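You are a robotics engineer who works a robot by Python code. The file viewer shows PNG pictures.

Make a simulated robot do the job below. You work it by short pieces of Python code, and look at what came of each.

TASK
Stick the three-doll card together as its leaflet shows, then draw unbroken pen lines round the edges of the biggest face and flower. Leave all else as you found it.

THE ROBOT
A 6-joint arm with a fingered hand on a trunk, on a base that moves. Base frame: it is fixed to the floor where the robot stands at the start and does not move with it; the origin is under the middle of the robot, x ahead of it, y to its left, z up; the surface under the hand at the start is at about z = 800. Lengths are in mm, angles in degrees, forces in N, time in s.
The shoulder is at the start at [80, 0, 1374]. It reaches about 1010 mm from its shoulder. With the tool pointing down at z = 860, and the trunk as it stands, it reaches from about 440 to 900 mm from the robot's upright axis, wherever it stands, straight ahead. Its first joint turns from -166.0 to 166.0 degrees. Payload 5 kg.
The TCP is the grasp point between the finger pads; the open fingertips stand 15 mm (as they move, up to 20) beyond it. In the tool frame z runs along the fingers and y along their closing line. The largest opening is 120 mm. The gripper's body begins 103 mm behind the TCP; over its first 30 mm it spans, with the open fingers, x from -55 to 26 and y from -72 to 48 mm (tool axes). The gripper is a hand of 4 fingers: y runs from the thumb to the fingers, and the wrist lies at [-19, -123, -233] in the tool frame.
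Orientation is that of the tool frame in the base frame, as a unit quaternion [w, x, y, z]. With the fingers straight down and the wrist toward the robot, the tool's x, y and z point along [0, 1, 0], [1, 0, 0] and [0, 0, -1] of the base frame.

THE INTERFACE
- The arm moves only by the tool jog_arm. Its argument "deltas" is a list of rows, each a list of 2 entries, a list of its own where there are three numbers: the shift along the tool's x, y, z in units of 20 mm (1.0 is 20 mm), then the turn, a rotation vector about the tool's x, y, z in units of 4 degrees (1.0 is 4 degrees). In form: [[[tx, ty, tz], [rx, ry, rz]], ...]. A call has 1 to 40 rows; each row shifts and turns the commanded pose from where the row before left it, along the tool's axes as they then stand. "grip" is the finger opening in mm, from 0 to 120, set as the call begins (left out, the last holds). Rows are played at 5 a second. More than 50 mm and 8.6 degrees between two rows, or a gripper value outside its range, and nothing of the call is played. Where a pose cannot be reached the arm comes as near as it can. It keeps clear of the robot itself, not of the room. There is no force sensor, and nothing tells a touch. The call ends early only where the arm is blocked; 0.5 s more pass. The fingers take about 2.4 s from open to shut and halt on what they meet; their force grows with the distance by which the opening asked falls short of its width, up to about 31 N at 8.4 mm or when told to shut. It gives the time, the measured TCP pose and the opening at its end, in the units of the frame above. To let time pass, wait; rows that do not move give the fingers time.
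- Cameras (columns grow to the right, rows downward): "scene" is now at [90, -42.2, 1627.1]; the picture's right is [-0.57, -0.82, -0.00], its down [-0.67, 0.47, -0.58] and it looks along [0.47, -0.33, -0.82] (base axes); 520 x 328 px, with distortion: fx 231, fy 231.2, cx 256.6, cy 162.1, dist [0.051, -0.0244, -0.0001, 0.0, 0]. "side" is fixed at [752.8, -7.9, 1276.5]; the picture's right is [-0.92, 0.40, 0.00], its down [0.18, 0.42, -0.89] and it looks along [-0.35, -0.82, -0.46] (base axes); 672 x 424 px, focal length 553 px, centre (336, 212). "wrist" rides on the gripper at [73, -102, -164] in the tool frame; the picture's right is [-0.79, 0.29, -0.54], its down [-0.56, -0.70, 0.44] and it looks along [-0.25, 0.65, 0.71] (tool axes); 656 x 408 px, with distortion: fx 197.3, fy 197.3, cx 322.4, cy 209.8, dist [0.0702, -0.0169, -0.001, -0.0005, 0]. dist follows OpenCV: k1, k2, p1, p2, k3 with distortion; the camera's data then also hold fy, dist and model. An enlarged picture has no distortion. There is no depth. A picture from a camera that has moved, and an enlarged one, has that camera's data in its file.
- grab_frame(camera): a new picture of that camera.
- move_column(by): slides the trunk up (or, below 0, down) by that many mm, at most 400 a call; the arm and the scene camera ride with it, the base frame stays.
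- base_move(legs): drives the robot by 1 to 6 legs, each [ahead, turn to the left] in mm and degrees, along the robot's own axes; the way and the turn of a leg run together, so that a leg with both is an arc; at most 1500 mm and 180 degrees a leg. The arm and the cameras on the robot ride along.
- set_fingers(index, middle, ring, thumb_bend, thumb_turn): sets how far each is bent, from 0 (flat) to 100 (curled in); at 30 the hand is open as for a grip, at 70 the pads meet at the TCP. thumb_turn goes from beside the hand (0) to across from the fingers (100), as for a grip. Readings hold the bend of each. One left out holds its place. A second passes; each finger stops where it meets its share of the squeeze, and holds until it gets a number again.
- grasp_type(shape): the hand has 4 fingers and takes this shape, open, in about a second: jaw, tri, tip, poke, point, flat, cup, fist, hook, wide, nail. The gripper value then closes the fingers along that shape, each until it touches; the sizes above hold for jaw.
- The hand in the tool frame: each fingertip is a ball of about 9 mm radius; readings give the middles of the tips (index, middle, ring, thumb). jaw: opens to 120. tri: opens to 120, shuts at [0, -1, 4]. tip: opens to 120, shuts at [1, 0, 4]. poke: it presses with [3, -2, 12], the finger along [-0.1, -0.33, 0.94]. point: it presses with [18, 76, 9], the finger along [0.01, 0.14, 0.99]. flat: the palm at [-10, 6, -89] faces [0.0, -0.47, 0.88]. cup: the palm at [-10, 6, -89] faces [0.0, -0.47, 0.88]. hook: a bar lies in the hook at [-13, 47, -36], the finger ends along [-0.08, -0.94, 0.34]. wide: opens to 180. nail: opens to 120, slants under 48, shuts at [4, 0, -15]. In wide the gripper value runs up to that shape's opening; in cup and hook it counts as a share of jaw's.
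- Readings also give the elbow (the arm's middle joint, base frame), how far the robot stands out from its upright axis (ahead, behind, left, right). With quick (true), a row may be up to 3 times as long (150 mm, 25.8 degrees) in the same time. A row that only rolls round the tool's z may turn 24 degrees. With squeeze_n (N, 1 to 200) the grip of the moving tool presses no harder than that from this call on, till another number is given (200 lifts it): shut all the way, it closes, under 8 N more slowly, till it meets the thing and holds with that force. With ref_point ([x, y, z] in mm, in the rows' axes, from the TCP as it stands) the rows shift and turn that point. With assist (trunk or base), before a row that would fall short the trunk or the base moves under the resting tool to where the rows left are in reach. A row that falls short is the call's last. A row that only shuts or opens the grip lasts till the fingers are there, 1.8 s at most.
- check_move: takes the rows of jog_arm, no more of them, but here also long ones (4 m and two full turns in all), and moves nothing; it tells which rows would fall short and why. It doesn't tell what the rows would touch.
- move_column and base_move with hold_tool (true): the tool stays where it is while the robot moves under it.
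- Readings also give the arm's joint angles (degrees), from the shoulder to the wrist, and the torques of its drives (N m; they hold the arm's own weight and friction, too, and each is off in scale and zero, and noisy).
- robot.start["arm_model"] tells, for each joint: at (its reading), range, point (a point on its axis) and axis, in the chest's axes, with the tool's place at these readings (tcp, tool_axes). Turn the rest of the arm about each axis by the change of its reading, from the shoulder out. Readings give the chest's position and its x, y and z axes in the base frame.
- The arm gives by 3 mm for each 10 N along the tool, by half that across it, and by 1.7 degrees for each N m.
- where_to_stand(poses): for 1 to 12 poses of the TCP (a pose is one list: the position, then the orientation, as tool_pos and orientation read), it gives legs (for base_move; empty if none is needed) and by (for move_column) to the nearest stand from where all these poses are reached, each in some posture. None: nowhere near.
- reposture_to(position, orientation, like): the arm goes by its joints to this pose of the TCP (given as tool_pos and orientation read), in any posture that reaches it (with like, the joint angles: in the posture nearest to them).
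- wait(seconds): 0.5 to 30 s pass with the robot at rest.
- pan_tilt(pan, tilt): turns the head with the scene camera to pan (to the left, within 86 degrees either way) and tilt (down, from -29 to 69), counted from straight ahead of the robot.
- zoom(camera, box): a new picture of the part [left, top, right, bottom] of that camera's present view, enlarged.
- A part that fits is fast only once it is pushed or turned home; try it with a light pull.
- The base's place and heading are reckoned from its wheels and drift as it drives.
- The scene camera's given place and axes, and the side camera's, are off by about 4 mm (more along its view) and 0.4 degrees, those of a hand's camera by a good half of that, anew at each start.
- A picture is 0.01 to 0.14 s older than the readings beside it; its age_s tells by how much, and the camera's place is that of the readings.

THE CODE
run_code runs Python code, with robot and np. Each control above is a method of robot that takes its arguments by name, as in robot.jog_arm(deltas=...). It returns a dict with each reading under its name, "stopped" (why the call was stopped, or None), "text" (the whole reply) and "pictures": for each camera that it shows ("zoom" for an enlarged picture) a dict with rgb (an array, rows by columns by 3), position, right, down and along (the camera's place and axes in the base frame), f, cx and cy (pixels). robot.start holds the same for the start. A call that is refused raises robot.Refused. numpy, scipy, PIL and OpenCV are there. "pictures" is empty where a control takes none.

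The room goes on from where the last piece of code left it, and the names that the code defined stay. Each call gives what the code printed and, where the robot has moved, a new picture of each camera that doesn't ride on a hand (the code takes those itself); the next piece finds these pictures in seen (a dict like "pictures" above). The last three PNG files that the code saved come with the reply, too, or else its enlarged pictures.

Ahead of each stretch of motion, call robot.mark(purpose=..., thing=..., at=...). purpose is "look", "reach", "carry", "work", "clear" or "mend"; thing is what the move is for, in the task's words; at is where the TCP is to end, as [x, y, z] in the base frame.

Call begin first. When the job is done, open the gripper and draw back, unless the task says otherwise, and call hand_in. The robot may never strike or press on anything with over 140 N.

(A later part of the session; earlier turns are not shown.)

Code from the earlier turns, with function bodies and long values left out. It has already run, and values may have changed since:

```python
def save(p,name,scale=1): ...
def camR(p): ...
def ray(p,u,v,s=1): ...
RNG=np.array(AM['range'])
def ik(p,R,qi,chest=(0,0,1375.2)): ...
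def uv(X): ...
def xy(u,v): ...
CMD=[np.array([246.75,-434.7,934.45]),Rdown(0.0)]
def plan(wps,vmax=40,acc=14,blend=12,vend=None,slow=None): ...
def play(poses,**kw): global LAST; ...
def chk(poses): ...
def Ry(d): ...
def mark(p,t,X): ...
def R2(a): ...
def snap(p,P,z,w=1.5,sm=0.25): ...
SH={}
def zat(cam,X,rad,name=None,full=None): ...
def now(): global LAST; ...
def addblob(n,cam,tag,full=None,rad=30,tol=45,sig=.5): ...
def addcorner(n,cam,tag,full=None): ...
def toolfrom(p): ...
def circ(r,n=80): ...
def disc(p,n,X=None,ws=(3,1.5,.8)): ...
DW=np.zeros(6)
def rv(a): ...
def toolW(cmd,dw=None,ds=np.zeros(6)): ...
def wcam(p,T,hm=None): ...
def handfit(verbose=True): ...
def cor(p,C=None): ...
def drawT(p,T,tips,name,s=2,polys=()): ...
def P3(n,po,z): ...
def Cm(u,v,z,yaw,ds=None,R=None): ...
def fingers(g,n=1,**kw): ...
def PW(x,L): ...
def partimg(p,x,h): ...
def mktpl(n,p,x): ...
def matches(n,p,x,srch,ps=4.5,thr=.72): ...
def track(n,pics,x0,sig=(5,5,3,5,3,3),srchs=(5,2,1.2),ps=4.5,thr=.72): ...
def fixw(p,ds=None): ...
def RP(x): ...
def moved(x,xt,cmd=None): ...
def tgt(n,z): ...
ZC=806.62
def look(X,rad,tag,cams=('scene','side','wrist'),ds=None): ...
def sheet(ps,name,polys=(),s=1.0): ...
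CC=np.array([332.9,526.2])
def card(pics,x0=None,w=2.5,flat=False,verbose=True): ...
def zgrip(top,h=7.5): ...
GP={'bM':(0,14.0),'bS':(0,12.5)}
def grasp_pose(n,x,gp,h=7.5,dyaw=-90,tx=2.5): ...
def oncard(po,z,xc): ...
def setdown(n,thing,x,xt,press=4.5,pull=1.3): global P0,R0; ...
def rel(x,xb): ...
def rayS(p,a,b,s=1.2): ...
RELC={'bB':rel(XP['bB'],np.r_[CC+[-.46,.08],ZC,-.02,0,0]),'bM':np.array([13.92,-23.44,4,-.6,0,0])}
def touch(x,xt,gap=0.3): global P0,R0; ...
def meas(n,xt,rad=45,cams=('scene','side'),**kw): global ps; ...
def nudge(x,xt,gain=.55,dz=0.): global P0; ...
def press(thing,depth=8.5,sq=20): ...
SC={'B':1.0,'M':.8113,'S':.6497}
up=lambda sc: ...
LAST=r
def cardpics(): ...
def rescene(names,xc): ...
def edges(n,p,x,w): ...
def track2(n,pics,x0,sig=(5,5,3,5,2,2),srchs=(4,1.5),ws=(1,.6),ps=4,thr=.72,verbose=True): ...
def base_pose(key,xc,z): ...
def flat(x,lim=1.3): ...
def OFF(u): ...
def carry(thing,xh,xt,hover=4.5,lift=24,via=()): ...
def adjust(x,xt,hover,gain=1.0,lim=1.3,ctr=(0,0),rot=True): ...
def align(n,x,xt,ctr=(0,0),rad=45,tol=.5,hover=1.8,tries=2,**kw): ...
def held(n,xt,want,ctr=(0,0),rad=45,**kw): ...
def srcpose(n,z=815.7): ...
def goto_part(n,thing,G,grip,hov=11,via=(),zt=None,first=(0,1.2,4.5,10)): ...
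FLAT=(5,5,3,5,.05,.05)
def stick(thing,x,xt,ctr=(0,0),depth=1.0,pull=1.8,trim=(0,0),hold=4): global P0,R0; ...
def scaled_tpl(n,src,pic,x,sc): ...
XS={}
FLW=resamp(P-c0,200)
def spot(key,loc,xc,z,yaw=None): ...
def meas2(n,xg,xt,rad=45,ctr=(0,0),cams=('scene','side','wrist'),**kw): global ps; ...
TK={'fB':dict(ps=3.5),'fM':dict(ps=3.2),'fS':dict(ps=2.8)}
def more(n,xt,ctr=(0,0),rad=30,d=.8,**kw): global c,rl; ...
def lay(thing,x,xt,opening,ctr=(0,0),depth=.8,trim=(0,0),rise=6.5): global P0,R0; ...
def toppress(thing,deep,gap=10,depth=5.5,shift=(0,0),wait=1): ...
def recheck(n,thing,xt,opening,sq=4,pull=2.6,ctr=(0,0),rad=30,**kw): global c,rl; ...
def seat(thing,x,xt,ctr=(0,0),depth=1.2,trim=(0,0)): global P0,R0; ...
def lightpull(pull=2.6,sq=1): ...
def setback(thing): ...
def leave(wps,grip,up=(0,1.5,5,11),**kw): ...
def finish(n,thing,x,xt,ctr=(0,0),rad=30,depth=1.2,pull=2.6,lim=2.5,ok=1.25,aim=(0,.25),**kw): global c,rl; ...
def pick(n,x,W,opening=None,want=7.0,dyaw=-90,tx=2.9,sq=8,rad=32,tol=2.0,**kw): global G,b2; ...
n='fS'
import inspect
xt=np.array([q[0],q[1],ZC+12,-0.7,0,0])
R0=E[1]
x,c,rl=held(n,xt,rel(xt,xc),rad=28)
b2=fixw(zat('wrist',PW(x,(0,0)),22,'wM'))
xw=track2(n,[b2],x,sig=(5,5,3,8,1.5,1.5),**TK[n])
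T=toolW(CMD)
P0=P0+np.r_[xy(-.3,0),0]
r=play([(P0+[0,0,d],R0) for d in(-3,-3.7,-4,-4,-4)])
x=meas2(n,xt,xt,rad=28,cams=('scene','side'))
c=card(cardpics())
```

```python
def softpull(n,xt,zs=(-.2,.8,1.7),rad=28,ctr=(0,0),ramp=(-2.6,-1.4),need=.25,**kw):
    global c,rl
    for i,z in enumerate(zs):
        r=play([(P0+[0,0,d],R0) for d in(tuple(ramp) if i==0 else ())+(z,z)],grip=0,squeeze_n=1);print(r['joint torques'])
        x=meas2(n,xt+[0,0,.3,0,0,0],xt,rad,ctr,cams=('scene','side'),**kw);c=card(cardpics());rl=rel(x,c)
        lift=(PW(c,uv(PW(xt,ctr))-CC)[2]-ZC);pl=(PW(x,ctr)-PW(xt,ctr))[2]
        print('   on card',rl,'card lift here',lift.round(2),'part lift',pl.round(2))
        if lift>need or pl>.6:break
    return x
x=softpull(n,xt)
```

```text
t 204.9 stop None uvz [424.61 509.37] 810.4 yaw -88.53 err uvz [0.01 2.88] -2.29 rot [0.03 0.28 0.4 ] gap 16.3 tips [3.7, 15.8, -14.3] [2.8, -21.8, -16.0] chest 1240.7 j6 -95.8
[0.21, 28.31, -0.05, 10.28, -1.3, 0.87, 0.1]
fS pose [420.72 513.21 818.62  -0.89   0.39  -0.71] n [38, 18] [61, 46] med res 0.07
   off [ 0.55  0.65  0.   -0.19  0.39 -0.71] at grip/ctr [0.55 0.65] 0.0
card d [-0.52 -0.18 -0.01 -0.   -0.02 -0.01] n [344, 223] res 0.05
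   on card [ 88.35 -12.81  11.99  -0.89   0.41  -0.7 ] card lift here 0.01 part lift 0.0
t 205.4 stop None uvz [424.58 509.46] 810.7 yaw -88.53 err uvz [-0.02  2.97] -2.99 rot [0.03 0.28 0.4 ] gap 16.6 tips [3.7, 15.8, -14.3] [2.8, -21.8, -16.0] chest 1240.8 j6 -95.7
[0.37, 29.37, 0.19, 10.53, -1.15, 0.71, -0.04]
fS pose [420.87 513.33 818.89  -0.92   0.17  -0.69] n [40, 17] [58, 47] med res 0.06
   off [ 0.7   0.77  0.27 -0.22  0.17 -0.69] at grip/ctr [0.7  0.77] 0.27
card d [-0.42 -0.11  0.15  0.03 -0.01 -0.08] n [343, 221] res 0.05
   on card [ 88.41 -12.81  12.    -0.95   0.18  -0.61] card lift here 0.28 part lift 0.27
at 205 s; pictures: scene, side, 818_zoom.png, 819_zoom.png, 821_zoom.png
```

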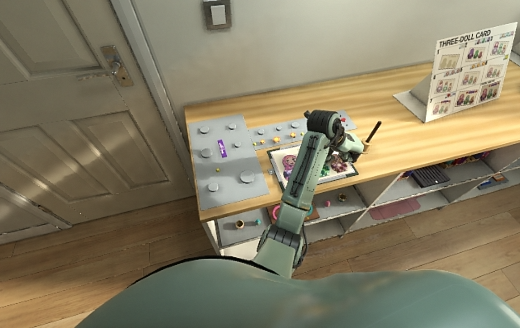

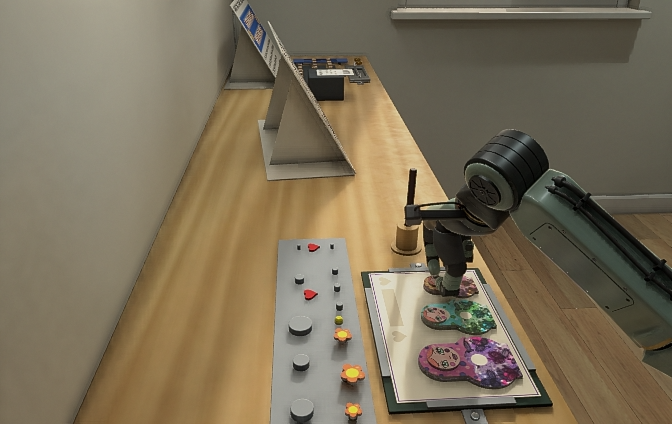

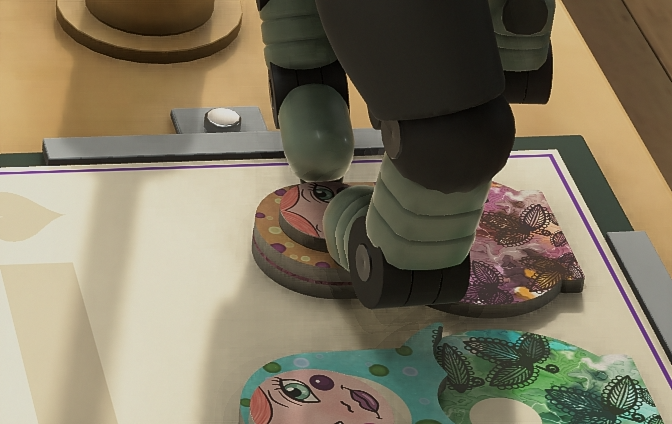

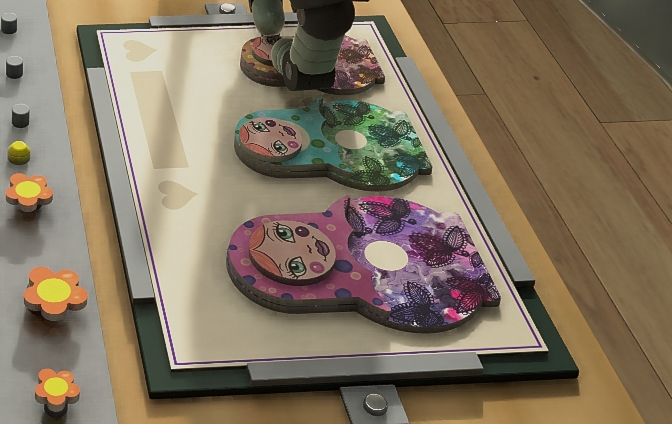

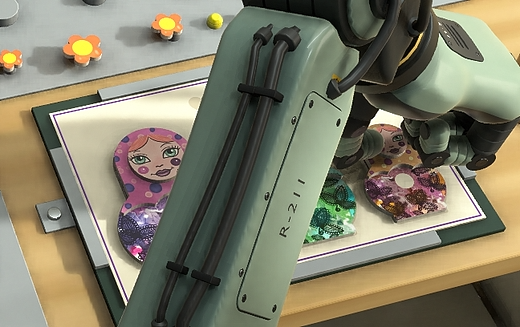

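```python
RELC['fS']=rl.copy();print(RELC)
from PIL import Image,ImageDraw
im=Image.new('RGB',(700,700),'white');d=ImageDraw.Draw(im)
F=np.array(FLW);print(F.shape,SH['flB'].shape)
for nme,col in(('flB','red'),('flM','green'),('flS','blue')):
    S=SH[nme];d.line([tuple(p) for p in np.c_[350+S[:,0]*18,350-S[:,1]*18]],fill=col,width=2)
for g in range(-18,19,2):
    d.line([(350+g*18,0),(350+g*18,700)],fill=(220,220,220) if g else 'black');d.line([(0,350+g*18),(700,350+g*18)],fill=(220,220,220) if g else 'black')
im.save('a.png')
for w in (5,6):
  for a in range(-30,31,6):
    e=np.array([np.cos(np.radians(a)),np.sin(np.radians(a))]);l=np.array([-e[1],e[0]]);S=SH['flB'];s=S@e;t=S@l;m=np.abs(t)<w
    i=np.where(m)[0][np.argmax(s[m])];j=np.where(m)[0][np.argmin(s[m])];print(w,a,'W',(s[i]-s[j]).round(1),'mid',((s[i]+s[j])/2).round(1),'lat',t[i].round(1),t[j].round(1))
print(XS['flB'],XS['flM'],XS['flS'])
p=zat('side',PW(XS['flB'],(0,0)),45);save(p,'b.png',2)
```

```text
{'bB': array([-73.1 , -12.82,   4.  ,  -0.02,   0.  ,   0.  ]), 'bM': array([ 13.92, -23.44,   4.  ,  -0.6 ,   0.  ,   0.  ]), 'bS': array([ 87.04, -32.5 ,   4.  ,  -0.18,   0.  ,   0.  ]), 'scB': array([-72.51, -13.52,   8.  ,   0.15,   0.  ,   0.  ]), 'scM': array([ 14.75, -23.5 ,   8.  ,   1.1 ,   0.  ,   0.  ]), 'scS': array([ 87.59, -33.06,   8.  ,  -1.64,   0.  ,   0.  ]), 'fB': array([-73.09,  17.39,  12.  ,  -0.32,   0.  ,   0.  ]), 'fM': array([14.19,  1.28, 12.  ,  1.35,  0.  ,  0.  ]), 'fS': array([ 88.41, -12.81,  12.  ,  -0.95,   0.18,  -0.61])}
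(200, 2) (200, 2)
5 -30 W 28.6 mid 0.6 lat -1.8 -3.7
5 -24 W 28.8 mid 0.3 lat -2.9 -3.2
5 -18 W 28.7 mid -0.0 lat -3.4 -1.7
5 -12 W 28.4 mid -0.3 lat -4.3 -0.7
5 -6 W 29.0 mid 0.0 lat 4.6 0.8
5 0 W 29.6 mid 0.3 lat 4.6 0.3
5 6 W 30.0 mid 0.6 lat 4.0 1.3
5 12 W 30.1 mid 0.9 lat 2.3 2.8
5 18 W 30.0 mid 1.2 lat 1.7 4.2
5 24 W 29.6 mid 1.4 lat -0.0 4.2
5 30 W 29.1 mid 1.7 lat -0.7 -5.0
6 -30 W 28.6 mid 0.6 lat -1.8 -3.7
6 -24 W 28.8 mid 0.3 lat -2.9 -3.2
6 -18 W 28.7 mid -0.0 lat -3.4 -1.7
6 -12 W 28.4 mid -0.3 lat 5.6 -0.7
6 -6 W 29.1 mid 0.1 lat 5.1 0.8
6 0 W 29.6 mid 0.3 lat 5.1 0.3
6 6 W 30.0 mid 0.6 lat 4.0 1.3
6 12 W 30.1 mid 0.9 lat 2.3 2.8
6 18 W 30.0 mid 1.2 lat 1.7 4.2
6 24 W 29.6 mid 1.4 lat -0.0 4.2
6 30 W 29.3 mid 1.6 lat -0.7 -6.0
[242.92 655.09 815.75  -0.21   0.     0.  ] [312.34 660.96 815.7   -0.81   0.     0.  ] [187.59 659.56 815.87  -0.1    0.     0.  ]
at 205 s; pictures: a.png, b.png
```

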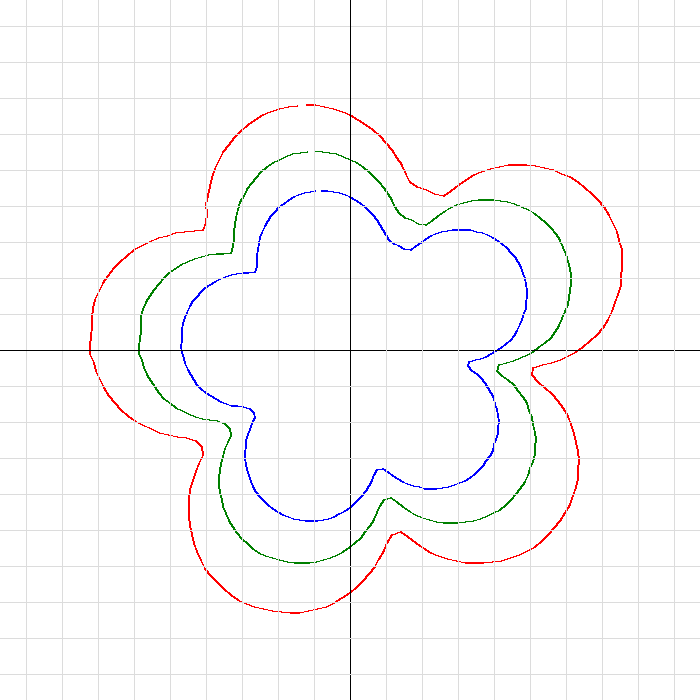

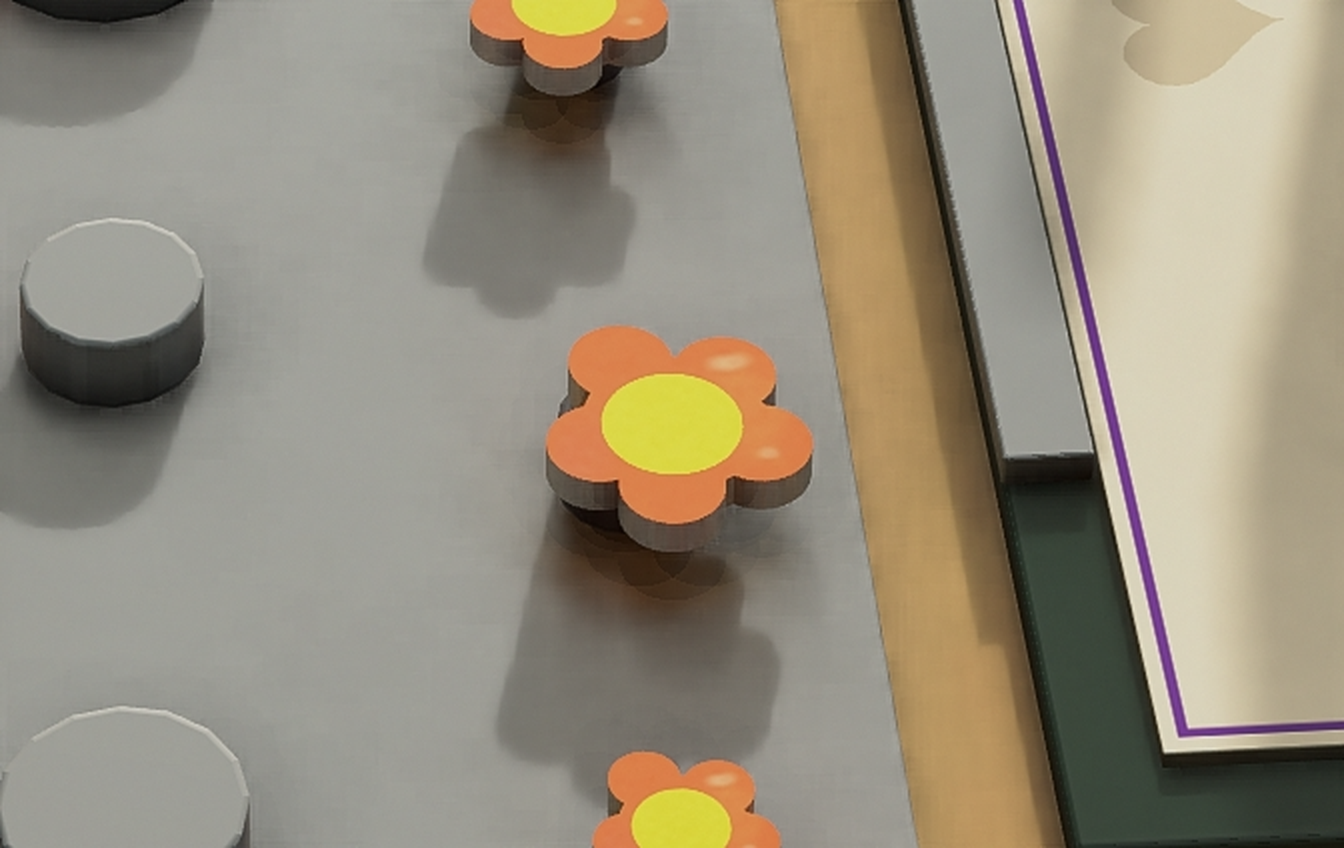

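```python
xc=card(cardpics());xc[2]=ZC;xc[4:]=0
im=Image.new('RGB',(1500,900),'white');d=ImageDraw.Draw(im)
def P2(Q):
    Q=np.atleast_2d(Q);return [tuple(p) for p in np.c_[750+(Q[:,0]-CC[0]-5)*6.5,450-(Q[:,1]-CC[1]+15)*6.5]]
def loc(x,L):return x[:2]+np.array(L)@R2(x[3]).T
for k in RELC:
    b=base_pose(k,xc,0);d.line(P2(loc(b,SH[k])),fill='black' if k[0]=='b' else 'blue',width=1)
XT={}
for s in 'BMS':
    k='fl'+s;xt_=spot('b'+s,np.array((1.8,-15.4))*SC[s],xc,ZC+8);XT[k]=xt_;d.line(P2(loc(xt_,SH[k])),fill='red',width=2)
    e=np.array([np.cos(np.radians(12)),np.sin(np.radians(12))]);l=np.array([-e[1],e[0]]);GP[k]=tuple((0.9*e+2.2*l)*SC[s])
    for sg in(-1,1):
        o=np.array(GP[k])+sg*e*15.05*SC[s];d.line(P2(loc(xt_,[o+6*l,o-6*l,o-6*l+sg*5*e,o+6*l+sg*5*e,o+6*l])),fill='green',width=2)
    print(k,xt_,GP[k])
im.save('a.png')
ps=cardpics();sheet(ps,'b.png',[(PW(XT[k]-[0,0,4,0,0,0],circ_:=np.c_[np.cos(np.linspace(0,6.3,60)),np.sin(np.linspace(0,6.3,60))]*10*SC[k[2]]),(255,0,0)) for k in XT],1.6)
```

```text
card d [-0.43 -0.11  0.15  0.03 -0.01 -0.08] n [342, 221] res 0.05
flB [261.18 497.82 814.62   0.03   0.     0.  ] (np.float64(0.4229271208613546), np.float64(2.3390452433503564))
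flM [347.74 490.15 814.62   0.03   0.     0.  ] (np.float64(0.343120773154817), np.float64(1.8976674059301442))
flS [420.68 483.63 814.62   0.03   0.     0.  ] (np.float64(0.2747757504236221), np.float64(1.5196776946047266))
at 205 s; pictures: a.png
```

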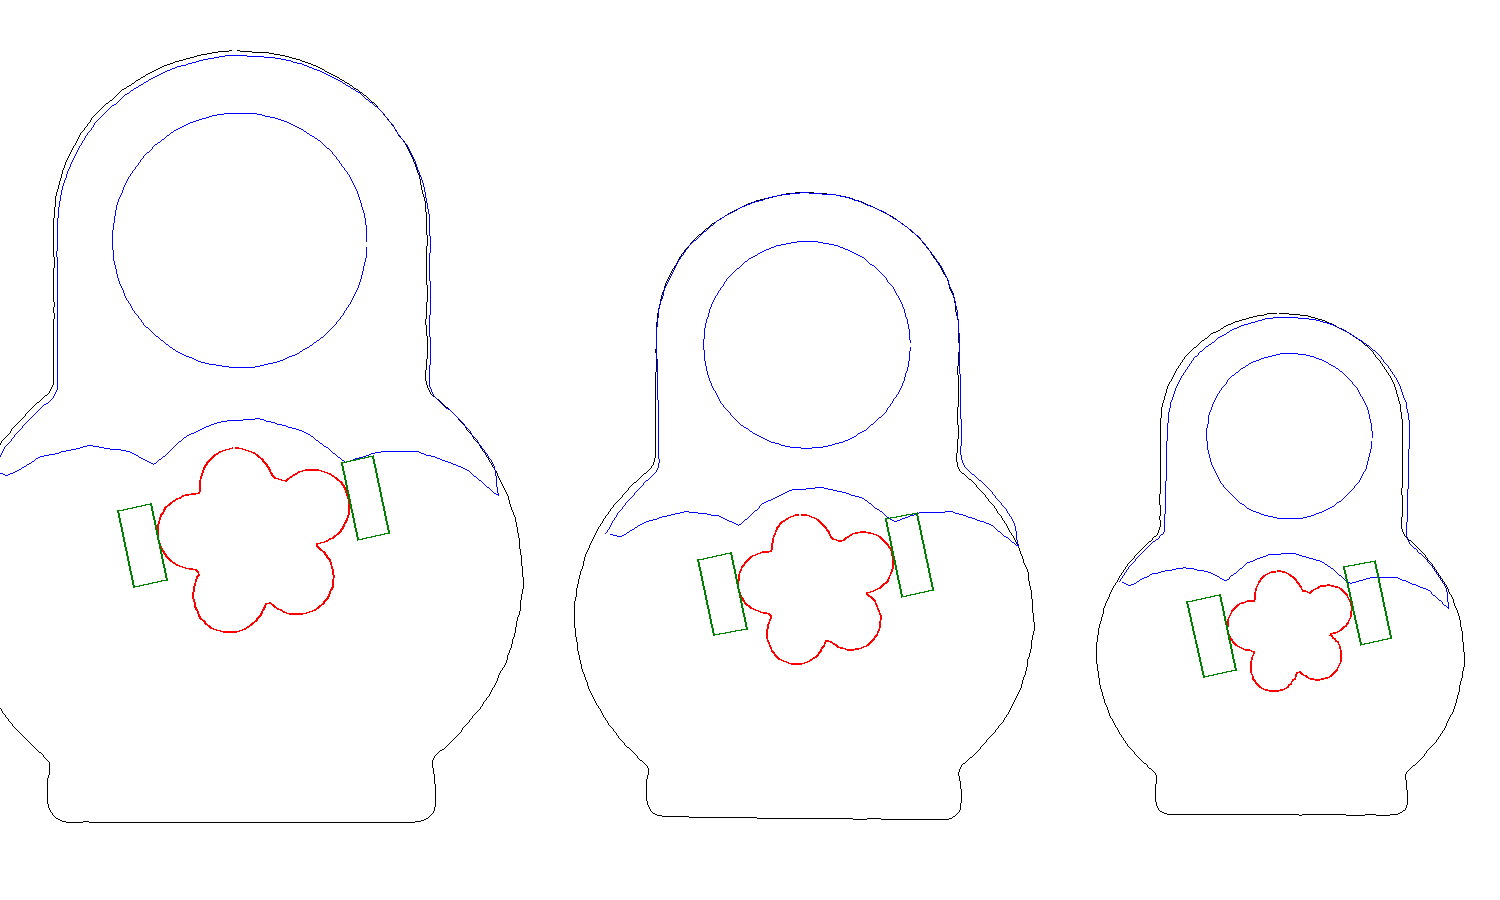

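```python
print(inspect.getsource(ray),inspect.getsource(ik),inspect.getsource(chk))
c_=cor(b2)
for px in((655/2,245/2),(660/2,262/2),(738/2,311/2),(748/2,305/2)):
    D=np.array([(px[0]-c_['cx'])/c_['f'],(px[1]-c_['cy'])/c_['f'],1])@camR(c_);X=c_['position']+D*(820.23-c_['position'][2])/D[2];print(uv(X))
a=np.radians(-12);e=np.array([np.cos(a),np.sin(a)]);l=np.array([-e[1],e[0]])
for s,lat in zip('BMS',(.3,-.7,-1.6)):
    k='fl'+s;GP[k]=tuple(-.3*SC[s]*e+lat*l);TK[k]=dict(srchs=(),ws=(1.2,.8,.5))
    G=grasp_pose(k,XS[k],GP[k],h=8,dyaw=-102,tx=3);Gt=grasp_pose(k,XT[k],GP[k],h=8,dyaw=-102,tx=3)
    for g in(G,Gt):
        for dz in(0,25):print(k,dz,ik((g[0]+[0,0,dz],g[1])) if True else '')
```

```text
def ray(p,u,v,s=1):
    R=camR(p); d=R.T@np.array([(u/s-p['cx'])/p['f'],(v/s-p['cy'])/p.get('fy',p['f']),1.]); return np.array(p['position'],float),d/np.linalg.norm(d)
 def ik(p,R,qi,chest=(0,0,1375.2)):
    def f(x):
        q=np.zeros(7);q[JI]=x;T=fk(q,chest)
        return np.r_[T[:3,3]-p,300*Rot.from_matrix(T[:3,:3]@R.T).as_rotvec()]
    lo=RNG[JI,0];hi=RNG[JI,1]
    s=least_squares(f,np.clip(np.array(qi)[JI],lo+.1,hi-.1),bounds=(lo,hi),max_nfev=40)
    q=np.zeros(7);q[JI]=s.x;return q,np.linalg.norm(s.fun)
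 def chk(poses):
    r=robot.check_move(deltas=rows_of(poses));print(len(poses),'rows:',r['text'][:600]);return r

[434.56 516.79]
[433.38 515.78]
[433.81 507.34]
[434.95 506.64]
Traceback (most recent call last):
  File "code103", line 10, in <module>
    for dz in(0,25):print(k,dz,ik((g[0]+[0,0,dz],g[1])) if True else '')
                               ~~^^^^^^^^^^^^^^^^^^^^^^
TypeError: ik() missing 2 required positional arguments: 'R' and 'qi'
at 205 s; pictures: none, as the robot has not moved
```

```python
def ikq(g,dz=0):
    q,e_=ik(g[0]+[0,0,dz],g[1],LAST['joint angles'],LAST['chest position']);return q.round(0),round(e_,1)
for s,lat in zip('BMS',(.3,-.3,-.9)):
    k='fl'+s;GP[k]=tuple(-.3*SC[s]*e+lat*l);TK[k]=dict(srchs=(),ws=(1.2,.8,.5))
    G=grasp_pose(k,XS[k],GP[k],h=8,dyaw=-102,tx=3);Gt=grasp_pose(k,XT[k],GP[k],h=8,dyaw=-102,tx=3)
    for g in(G,Gt):
        for dz in(0,25):print(k,dz,ikq(g,dz))
print(RNG)
```

```text
flB 0 (array([  33.,   37.,    0.,   78.,  -39., -108.,   73.]), np.float64(0.0))
flB 25 (array([  33.,   38.,    0.,   80.,  -40., -111.,   71.]), np.float64(0.0))
flB 0 (array([  40.,   18.,    0.,  110.,  -41., -114.,   59.]), np.float64(0.0))
flB 25 (array([  40.,   19.,    0.,  112.,  -42., -115.,   57.]), np.float64(8.9))
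flM 0 (array([  39.,   41.,    0.,   70.,  -38., -102.,   72.]), np.float64(0.0))
flM 25 (array([  39.,   42.,    0.,   72.,  -38., -105.,   70.]), np.float64(0.0))
flM 0 (array([  50.,   22.,    0.,  104.,  -37., -107.,   54.]), np.float64(0.0))
flM 25 (array([  50.,   23.,    0.,  106.,  -37., -110.,   52.]), np.float64(0.0))
flS 0 (array([  28.,   36.,    0.,   80.,  -41., -112.,   77.]), np.float64(0.0))
flS 25 (array([  28.,   37.,    0.,   82.,  -41., -114.,   74.]), np.float64(0.0))
flS 0 (array([  58.,   26.,    0.,   96.,  -33., -102.,   51.]), np.float64(0.0))
flS 25 (array([  58.,   28.,    0.,   98.,  -34., -104.,   49.]), np.float64(0.0))
[[-164.  164.]
 [ -66.  124.]
 [   0.    0.]
 [   2.  147.]
 [-164.  164.]
 [-115.  115.]
 [-172.  172.]]
at 205 s; pictures: none, as the robot has not moved
```

```python
tests={'flBt':(261,498,809,-102),'flSs':(187.6,659.6,809,-102),'flSs+25':(187.6,659.6,834,-102),'gem1':(0,577,802,-45),'gem1+30':(0,577,832,-45),'gem1b':(0,577,832,-20),'gem2':(157,660,832,-90),'gem3':(353,659,802,-90),'gemBt':(261,498,840,-90),'gemBt45':(261,498,840,-45),
'h1':(417,697,800,-45),'h1_90':(417,697,800,-90),'h2':(549,689,800,-45),'h2_90':(549,689,800,-84),'ban':(33,676,800,-88),'ban+25':(33,676,825,-88),'bant':(378,586,804,0),'pen':(550,531,905,-45),'pen+':(550,531,960,-45),'draw':(261,543,905,-45),'drawf':(261,480,905,-45),'draw0':(261,480,905,0)}
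for ch in(1240.8,1280,1310,1340):
    print(ch);o=[]
    for k,(u,v,z,yw) in tests.items():
        g=Cm(u,v,z,yw);q,e_=ik(g[0],g[1],LAST['joint angles'],(0,0,ch));o.append(f"{k}: j4 {q[3]:.0f} j6 {q[5]:.0f}"+(f" MISS {e_:.0f}" if e_>.5 else ''))
    print('; '.join(o))
```

```text
1240.8
flBt: j4 109 j6 -114; flSs: j4 79 j6 -111; flSs+25: j4 81 j6 -114; gem1: j4 119 j6 -103; gem1+30: j4 121 j6 -107; gem1b: j4 125 j6 -100; gem2: j4 88 j6 -111; gem3: j4 72 j6 -93; gemBt: j4 116 j6 -113; gemBt45: j4 125 j6 -100; h1: j4 66 j6 -71; h1_90: j4 49 j6 -82; h2: j4 25 j6 -50; h2_90: j4 12 j6 -56 MISS 12; ban: j4 82 j6 -112; ban+25: j4 85 j6 -115; bant: j4 84 j6 -90; pen: j4 80 j6 -88; pen+: j4 82 j6 -94; draw: j4 122 j6 -108; drawf: j4 131 j6 -112; draw0: j4 123 j6 -115 MISS 2
1280
flBt: j4 106 j6 -109; flSs: j4 75 j6 -107; flSs+25: j4 78 j6 -110; gem1: j4 115 j6 -97; gem1+30: j4 118 j6 -101; gem1b: j4 122 j6 -93; gem2: j4 85 j6 -107; gem3: j4 68 j6 -88; gemBt: j4 113 j6 -108; gemBt45: j4 121 j6 -93; h1: j4 61 j6 -66; h1_90: j4 43 j6 -76; h2: j4 12 j6 -40 MISS 6; h2_90: j4 12 j6 -52 MISS 22; ban: j4 79 j6 -108; ban+25: j4 81 j6 -111; bant: j4 80 j6 -85; pen: j4 78 j6 -83; pen+: j4 81 j6 -90; draw: j4 120 j6 -102; drawf: j4 129 j6 -105; draw0: j4 121 j6 -110
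1310
flBt: j4 103 j6 -106; flSs: j4 71 j6 -104; flSs+25: j4 74 j6 -107; gem1: j4 112 j6 -92; gem1+30: j4 115 j6 -97; gem1b: j4 119 j6 -88; gem2: j4 82 j6 -103; gem3: j4 64 j6 -84; gemBt: j4 110 j6 -104; gemBt45: j4 118 j6 -88; h1: j4 57 j6 -61; h1_90: j4 36 j6 -71; h2: j4 12 j6 -37 MISS 15; h2_90: j4 12 j6 -49 MISS 31; ban: j4 75 j6 -105; ban+25: j4 78 j6 -108; bant: j4 77 j6 -81; pen: j4 76 j6 -79; pen+: j4 79 j6 -86; draw: j4 118 j6 -98; drawf: j4 127 j6 -100; draw0: j4 119 j6 -106
1340
flBt: j4 99 j6 -102; flSs: j4 67 j6 -100; flSs+25: j4 71 j6 -103; gem1: j4 108 j6 -88; gem1+30: j4 112 j6 -92; gem1b: j4 116 j6 -83; gem2: j4 78 j6 -100; gem3: j4 59 j6 -80; gemBt: j4 107 j6 -100; gemBt45: j4 115 j6 -83; h1: j4 51 j6 -56; h1_90: j4 24 j6 -64; h2: j4 12 j6 -33 MISS 25; h2_90: j4 12 j6 -47 MISS 40; ban: j4 71 j6 -101; ban+25: j4 74 j6 -104; bant: j4 73 j6 -77; pen: j4 73 j6 -75; pen+: j4 78 j6 -83; draw: j4 115 j6 -93; drawf: j4 124 j6 -95; draw0: j4 117 j6 -101
at 205 s; pictures: none, as the robot has not moved
```

```python
a=np.radians(12);e=np.array([np.cos(a),np.sin(a)]);l=np.array([-e[1],e[0]]);GP['flB']=tuple(.9*e+1.6*l)
DY={'flB':-78,'flM':-102,'flS':-100}
n='flB';xs=XS[n];G=grasp_pose(n,xs,GP[n],h=8,dyaw=DY[n],tx=3.5)
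mark('clear','small face',CMD[0]+[0,0,20])
goto_part(n,'big flower',G,37,first=(-.6,-.6,.5,4,10),zt=836)
xc=card(cardpics());ps=look(PW(base_pose('fS',xc,ZC+12),(0,0)),25,'k',('scene','side'))
for k in('fS','fM'):
    b0=base_pose(k,xc,ZC+12);pp=look(PW(b0,(0,0)),28,'k',('scene','side'));y=track2(k,pp,b0,**TK[k]);print(rel(y,xc),RELC[k])
b=fixw(zat('wrist',PW(xs,(0,0)),30));x=track2(n,[b],xs,sig=FLAT,**TK[n]);print(x-xs)
sheet([b]+pp,'a.png',[(PW(x,SH[n]),(0,255,255))],1.2)
```

```text
t 209.6 stop None uvz [243.57 654.49] 820.3 yaw -78.15 err uvz [-1.58  2.2 ] -0.52 rot [-0.1   0.38 -0.07] gap 35.8 tips [3.2, 26.4, -14.3] [3.5, -27.7, -15.4] chest 1240.8 j6 -99.6
card d [-0.24 -0.09 -0.1   0.02 -0.09  0.05] n [150, 402] res 0.07
fS pose [420.87 513.03 818.99  -0.79   0.02  -0.13] n [63, 0] [93, 0] med res 0.03
[ 88.19 -13.13  12.54  -0.82   0.11  -0.18] [ 88.41 -12.81  12.    -0.95   0.18  -0.61]
fM pose [346.84 527.02 818.57   1.61   2.8   -0.98] n [0, 0] [30, 37] med res 0.1
[14.17  0.89 12.07  1.58  2.88 -1.08] [14.19  1.28 12.    1.35  0.    0.  ]
flB pose [244.3  654.14 813.88   0.14   0.     0.  ] n [] [193] med res 0.04
[ 1.38 -0.95 -1.87  0.34  0.    0.  ]
at 210 s; pictures: scene, side, a.png
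```

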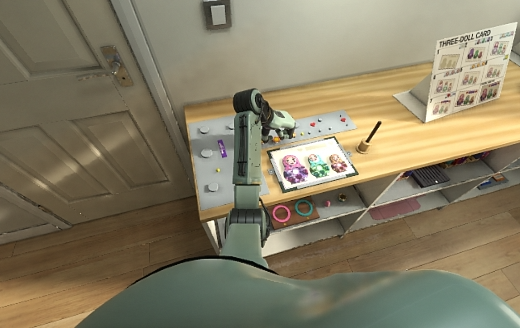

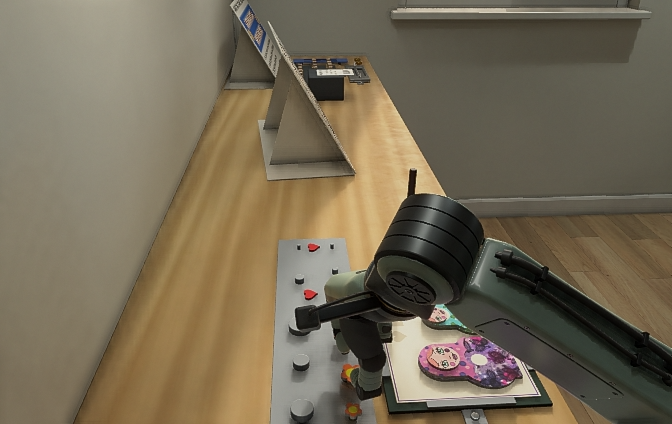

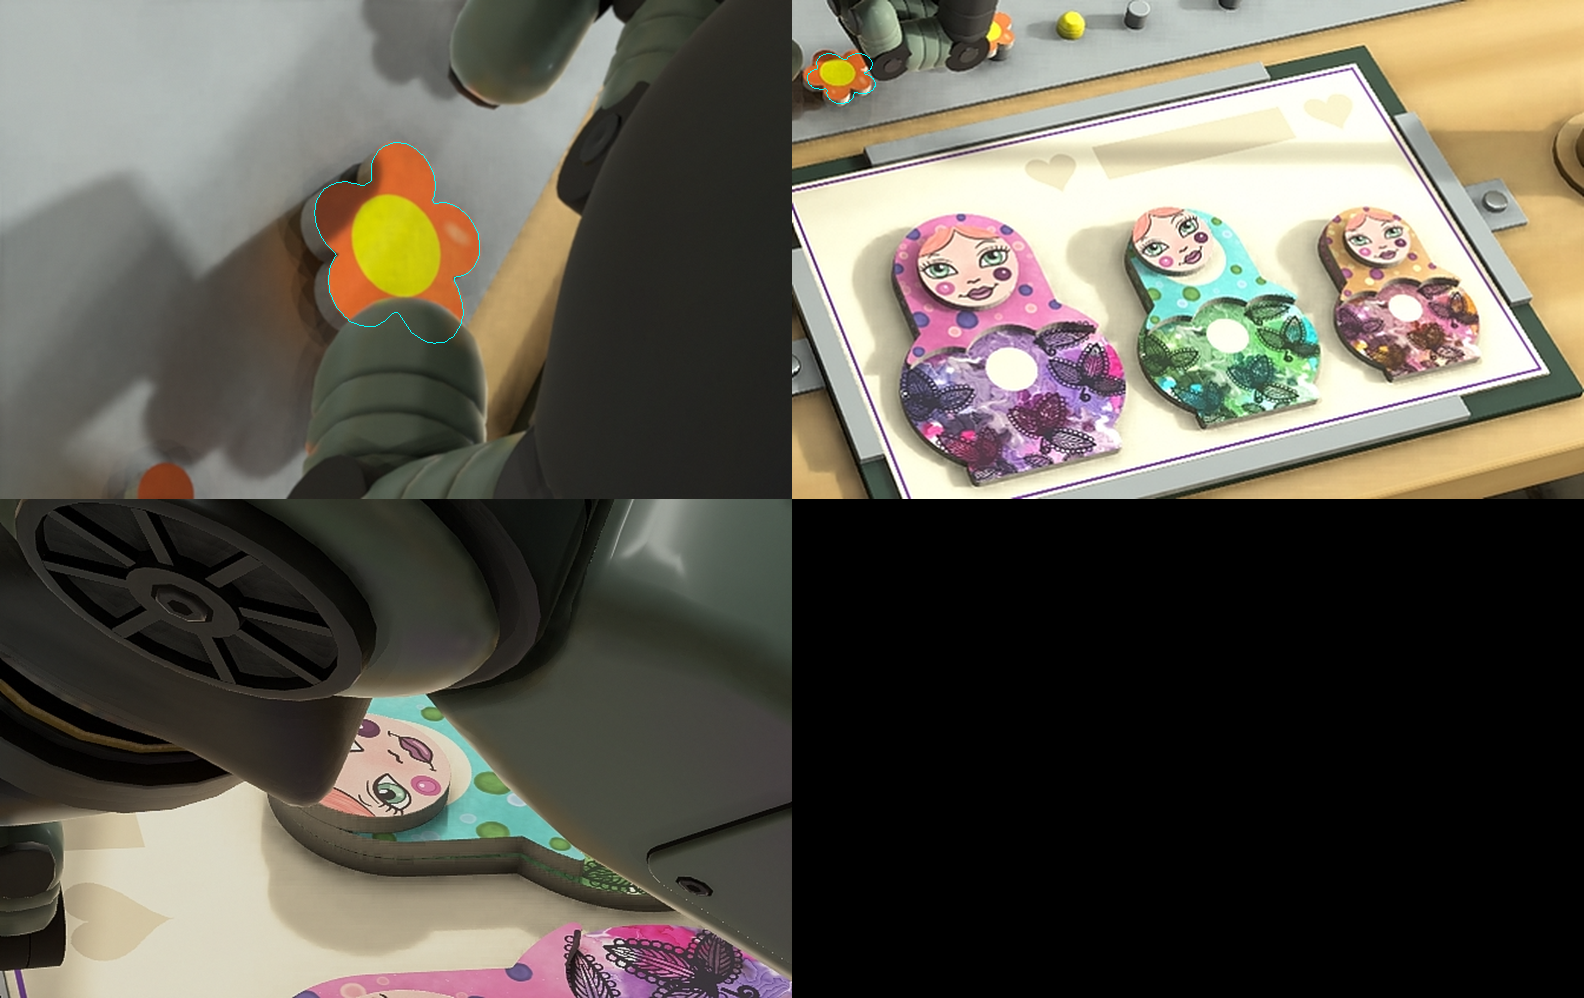

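```python
k='fM';b0=base_pose(k,xc,ZC+12);p=zat('scene',PW(b0,(0,0)),28,'k');best=[]
for du,dv,dy in[(-4,6,0),(-4,6,8),(-4,6,15),(-5,5,10),(-3,7,-8)]:
    y=track2(k,[p],b0+[du,dv,0,dy,0,0],sig=(5,5,.01,15,.01,.01),srchs=(4,2,1.5),**TK[k])
xfM=y;print(rel(y,xc))
k='fB';b1=base_pose(k,xc,ZC+12);pp=look(PW(b1,(0,0)),28,'k',('scene','side'));yb=track2(k,pp,b1,**TK[k]);print(rel(yb,xc),RELC[k])
sheet([p],'a.png',[(PW(y,SH['fM']),(0,0,255))],3)
```

```text
fM pose [342.57 534.3  818.62  20.     0.    -0.  ] n [82] [98] med res 0.04
fM pose [342.57 534.3  818.62  20.     0.    -0.  ] n [82] [98] med res 0.04
fM pose [342.57 534.3  818.62  20.     0.    -0.  ] n [82] [98] med res 0.04
fM pose [342.57 534.3  818.62  20.     0.    -0.  ] n [82] [98] med res 0.04
fM pose [342.57 534.3  818.62  20.     0.    -0.  ] n [82] [98] med res 0.04
[ 9.91  8.17 12.12 19.98  0.08 -0.07]
fB pose [259.52 543.55 818.63  -0.26  -0.03  -0.04] n [89, 89] [93, 98] med res 0.02
[-73.15  17.46  12.07  -0.28   0.06  -0.09] [-73.09  17.39  12.    -0.32   0.     0.  ]
at 210 s; pictures: none, as the robot has not moved
```

```python
n='fM';xs=xfM.copy();G=grasp_pose(n,xs,GP[n],h=8,dyaw=-95,tx=3.5)
mark('mend','middle face',G[0])
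A=CMD[0]+[0,0,10];pl=plan([(A,CMD[1]),(G[0]+[0,0,19],G[1]),(G[0]+[0,0,8],G[1])],vmax=40,acc=12,blend=6,slow=(5,5));pl.append(pl[-1]);chk(pl);play(pl,grip=38,squeeze_n=8)
b=fixw(zat('wrist',PW(xs,(0,0)),30));x=track2(n,[b],xs,sig=FLAT,**TK[n]);print(x-xs)
sheet([b],'a.png',[(PW(x,SH[n]),(0,255,255))],1.5)
```

```text
10 rows: every row is in reach
fingertips at the last pose, as now bent (base frame): [[389.0, -527.0, 834.0], [378.0, -494.0, 875.0], [356.0, -489.0, 886.0], [393.0, -472.0, 835.0]]
t 211.7 stop None uvz [344.09 532.66] 820.6 yaw -74.71 err uvz [-0.61  2.66] -0.27 rot [ 0.21 -0.22  0.16] gap 37.5 tips [2.8, 27.6, -14.6] [2.7, -29.1, -16.5] chest 1240.8 j6 -97.7
fM pose [342.36 533.1  817.72  19.83   0.    -0.  ] n [70] [87] med res 0.03
[-0.22 -1.2  -0.9  -0.18  0.   -0.  ]
at 212 s; pictures: scene, side, a.png
```

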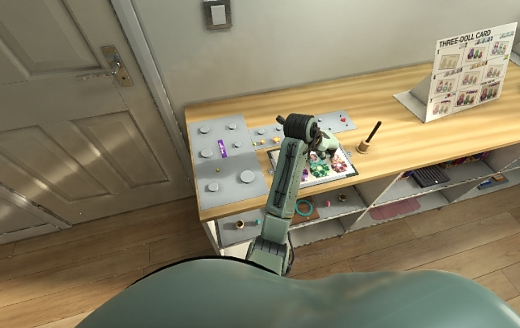

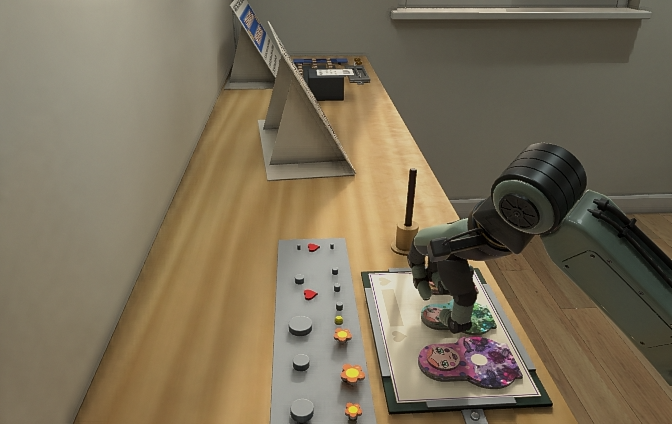

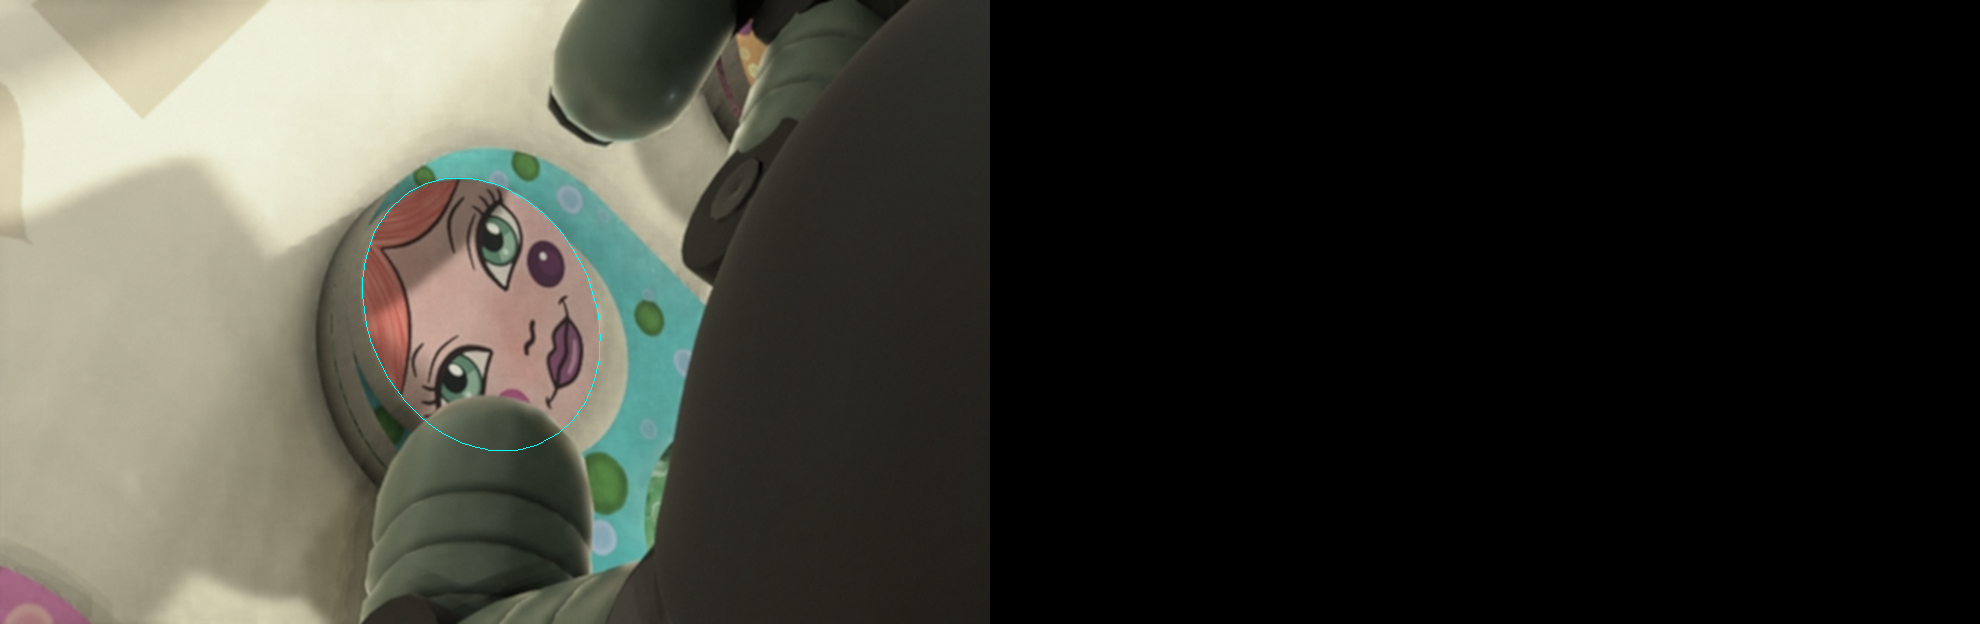

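```python
x=(x+xs)/2
xh=pick(n,x,31.7,want=6.9,dyaw=-95,tx=3.5,sq=5)
play([(CMD[0]+[0,0,d],CMD[1]) for d in(.8,1.6,2.2,2.2)])
c=card(cardpics());xt=np.r_[xc[:2]+R2(xc[3])@np.array([14.3,1.2]),ZC+12,.6,0,0]
x=meas2(n,xh+[0,0,2,0,0,0],xt,rad=30,cams=('scene','side'))
```

```text
t 212.8 stop None uvz [344.85 532.29] 809.8 yaw -74.71 err uvz [0.27 2.89] -2.72 rot [ 0.1  -0.21  0.25] gap 37.5 tips [2.8, 27.6, -14.6] [2.7, -29.1, -16.5] chest 1240.8 j6 -96.3
fM pose [341.99 533.35 819.31  19.76   0.    -0.  ] n [80] [90] med res 0.03
part in tool [ 3.29 -0.55 -8.05]
t 214.3 stop None uvz [344.5  530.58] 811.3 yaw -74.83 err uvz [-0.09  1.18] -1.22 rot [ 0.21 -0.22  0.13] gap 23.8 tips [3.7, 20.9, -13.5] [3.4, -22.5, -15.7] chest 1240.8 j6 -96.4
fM pose [341.48 533.13 818.81  19.99   0.1   -0.25] n [57] [70] med res 0.03
held in tool [ 3.2  -1.1  -7.54]
t 215.6 stop None uvz [342.43 531.34] 813.5 yaw -74.71 err uvz [-2.16  1.94] -1.22 rot [ 0.1  -0.21  0.25] gap 23.5 tips [3.7, 20.9, -13.5] [3.4, -22.5, -15.7] chest 1240.8 j6 -96.8
card d [-0.67 -0.3   0.12  0.01  0.    0.03] n [340, 205] res 0.06
fM pose [340.26 533.67 820.5   19.48   1.24  -0.68] n [59, 42] [52, 66] med res 0.04
   off [-6.69  6.36  1.88 18.88  1.24 -0.68] at grip/ctr [-6.69  6.36] 1.88
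at 216 s; pictures: scene, side, 871_zoom.png, 873_zoom.png, 875_zoom.png
```

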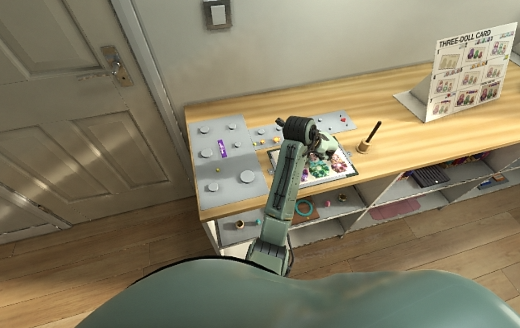

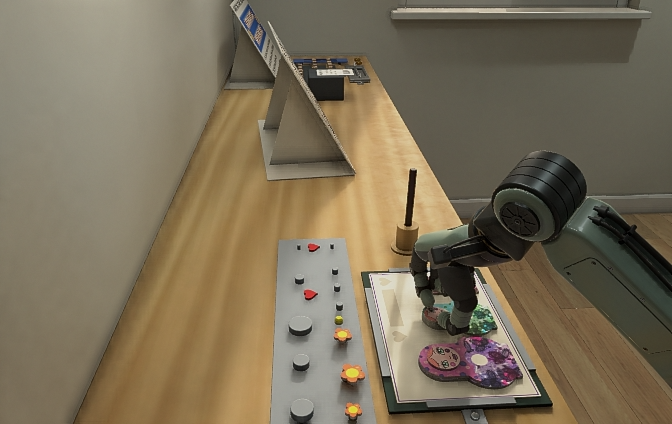

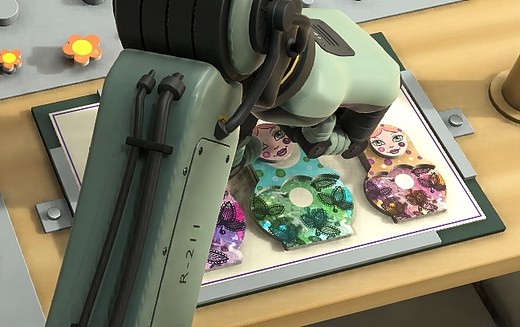

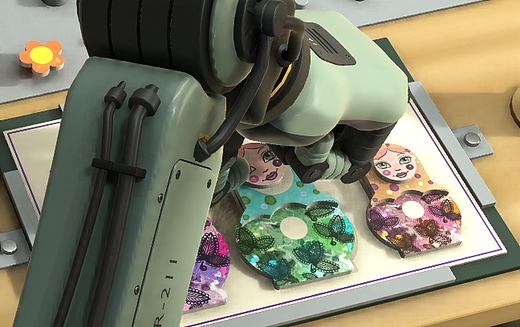

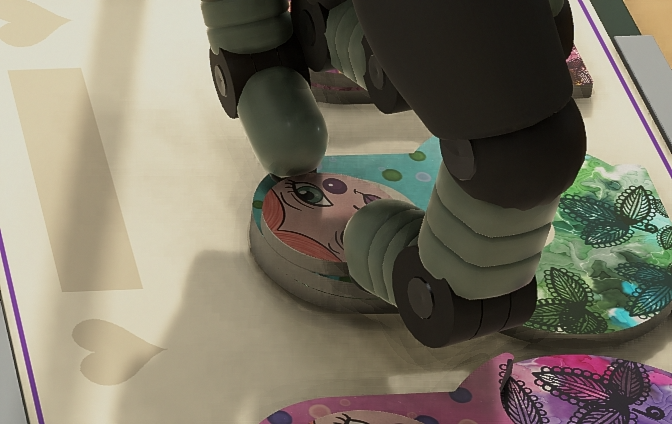

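```python
xc=c.copy();xc[2]=ZC;xc[4:]=0
xt=np.r_[xc[:2]+R2(xc[3])@np.array([13.9,1.25]),ZC+12,.6,0,0]
y=x.copy();y[4:]=0;E=moved(y,xt+[0,.2,3.2,0,0,0]);mark('mend','middle face',E[0]-[0,0,3.2])
pl=plan([(CMD[0]+[0,0,10],CMD[1]),(E[0]+[0,0,9],E[1]),E],vmax=20,acc=6,blend=4,slow=(5,3),vend=(5,4));pl.append(pl[-1]);chk(pl);play(pl)
x=meas2(n,xt+[0,0,3.2,0,0,0],xt,rad=30,cams=('scene','side'))
```

```text
10 rows: every row is in reach
fingertips at the last pose, as now bent (base frame): [[375.0, -523.0, 829.0], [371.0, -494.0, 881.0], [352.0, -483.0, 890.0], [391.0, -482.0, 831.0]]
t 217.8 stop None uvz [349.33 524.64] 813.6 yaw -93.66 err uvz [0.12 2.38] -2.44 rot [0.13 0.15 0.18] gap 23.5 tips [3.7, 20.9, -13.5] [3.4, -22.5, -15.7] chest 1240.8 j6 -103.7
fM pose [346.79 527.56 821.33  -0.61  -1.07  -0.96] n [47, 26] [51, 49] med res 0.08
   off [ 0.66  0.41  2.71 -1.21 -1.07 -0.96] at grip/ctr [0.66 0.41] 2.71
at 218 s; pictures: scene, side, 880_zoom.png, 882_zoom.png
```

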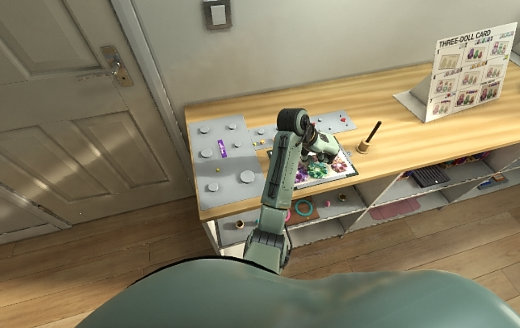

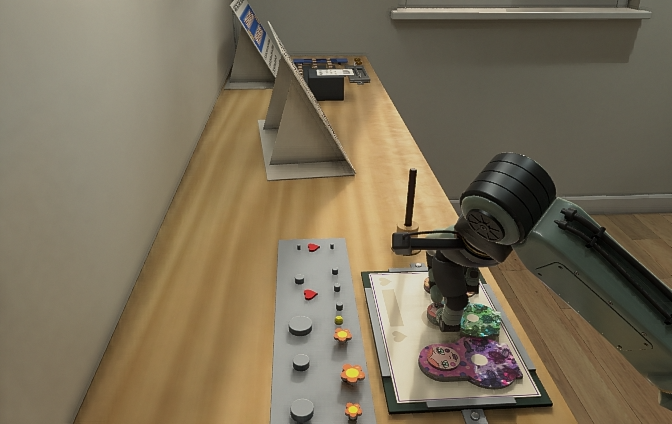

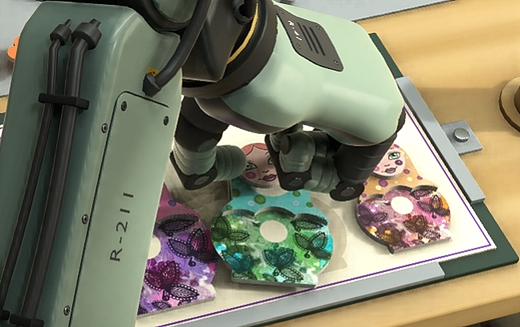

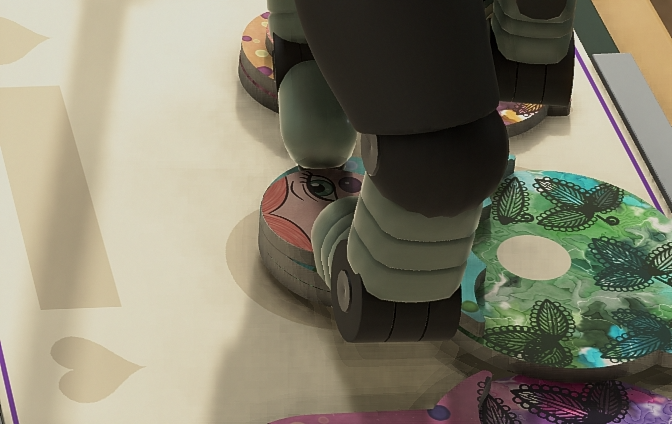

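```python
b0=base_pose('bM',xc,ZC+4);ps=look(PW(b0,(0,0)),60,'k')
sheet(ps,'a.png',[(PW(b0,SH['bM']),(255,0,0))],1.4)
```

```text
at 218 s; pictures: a.png
```

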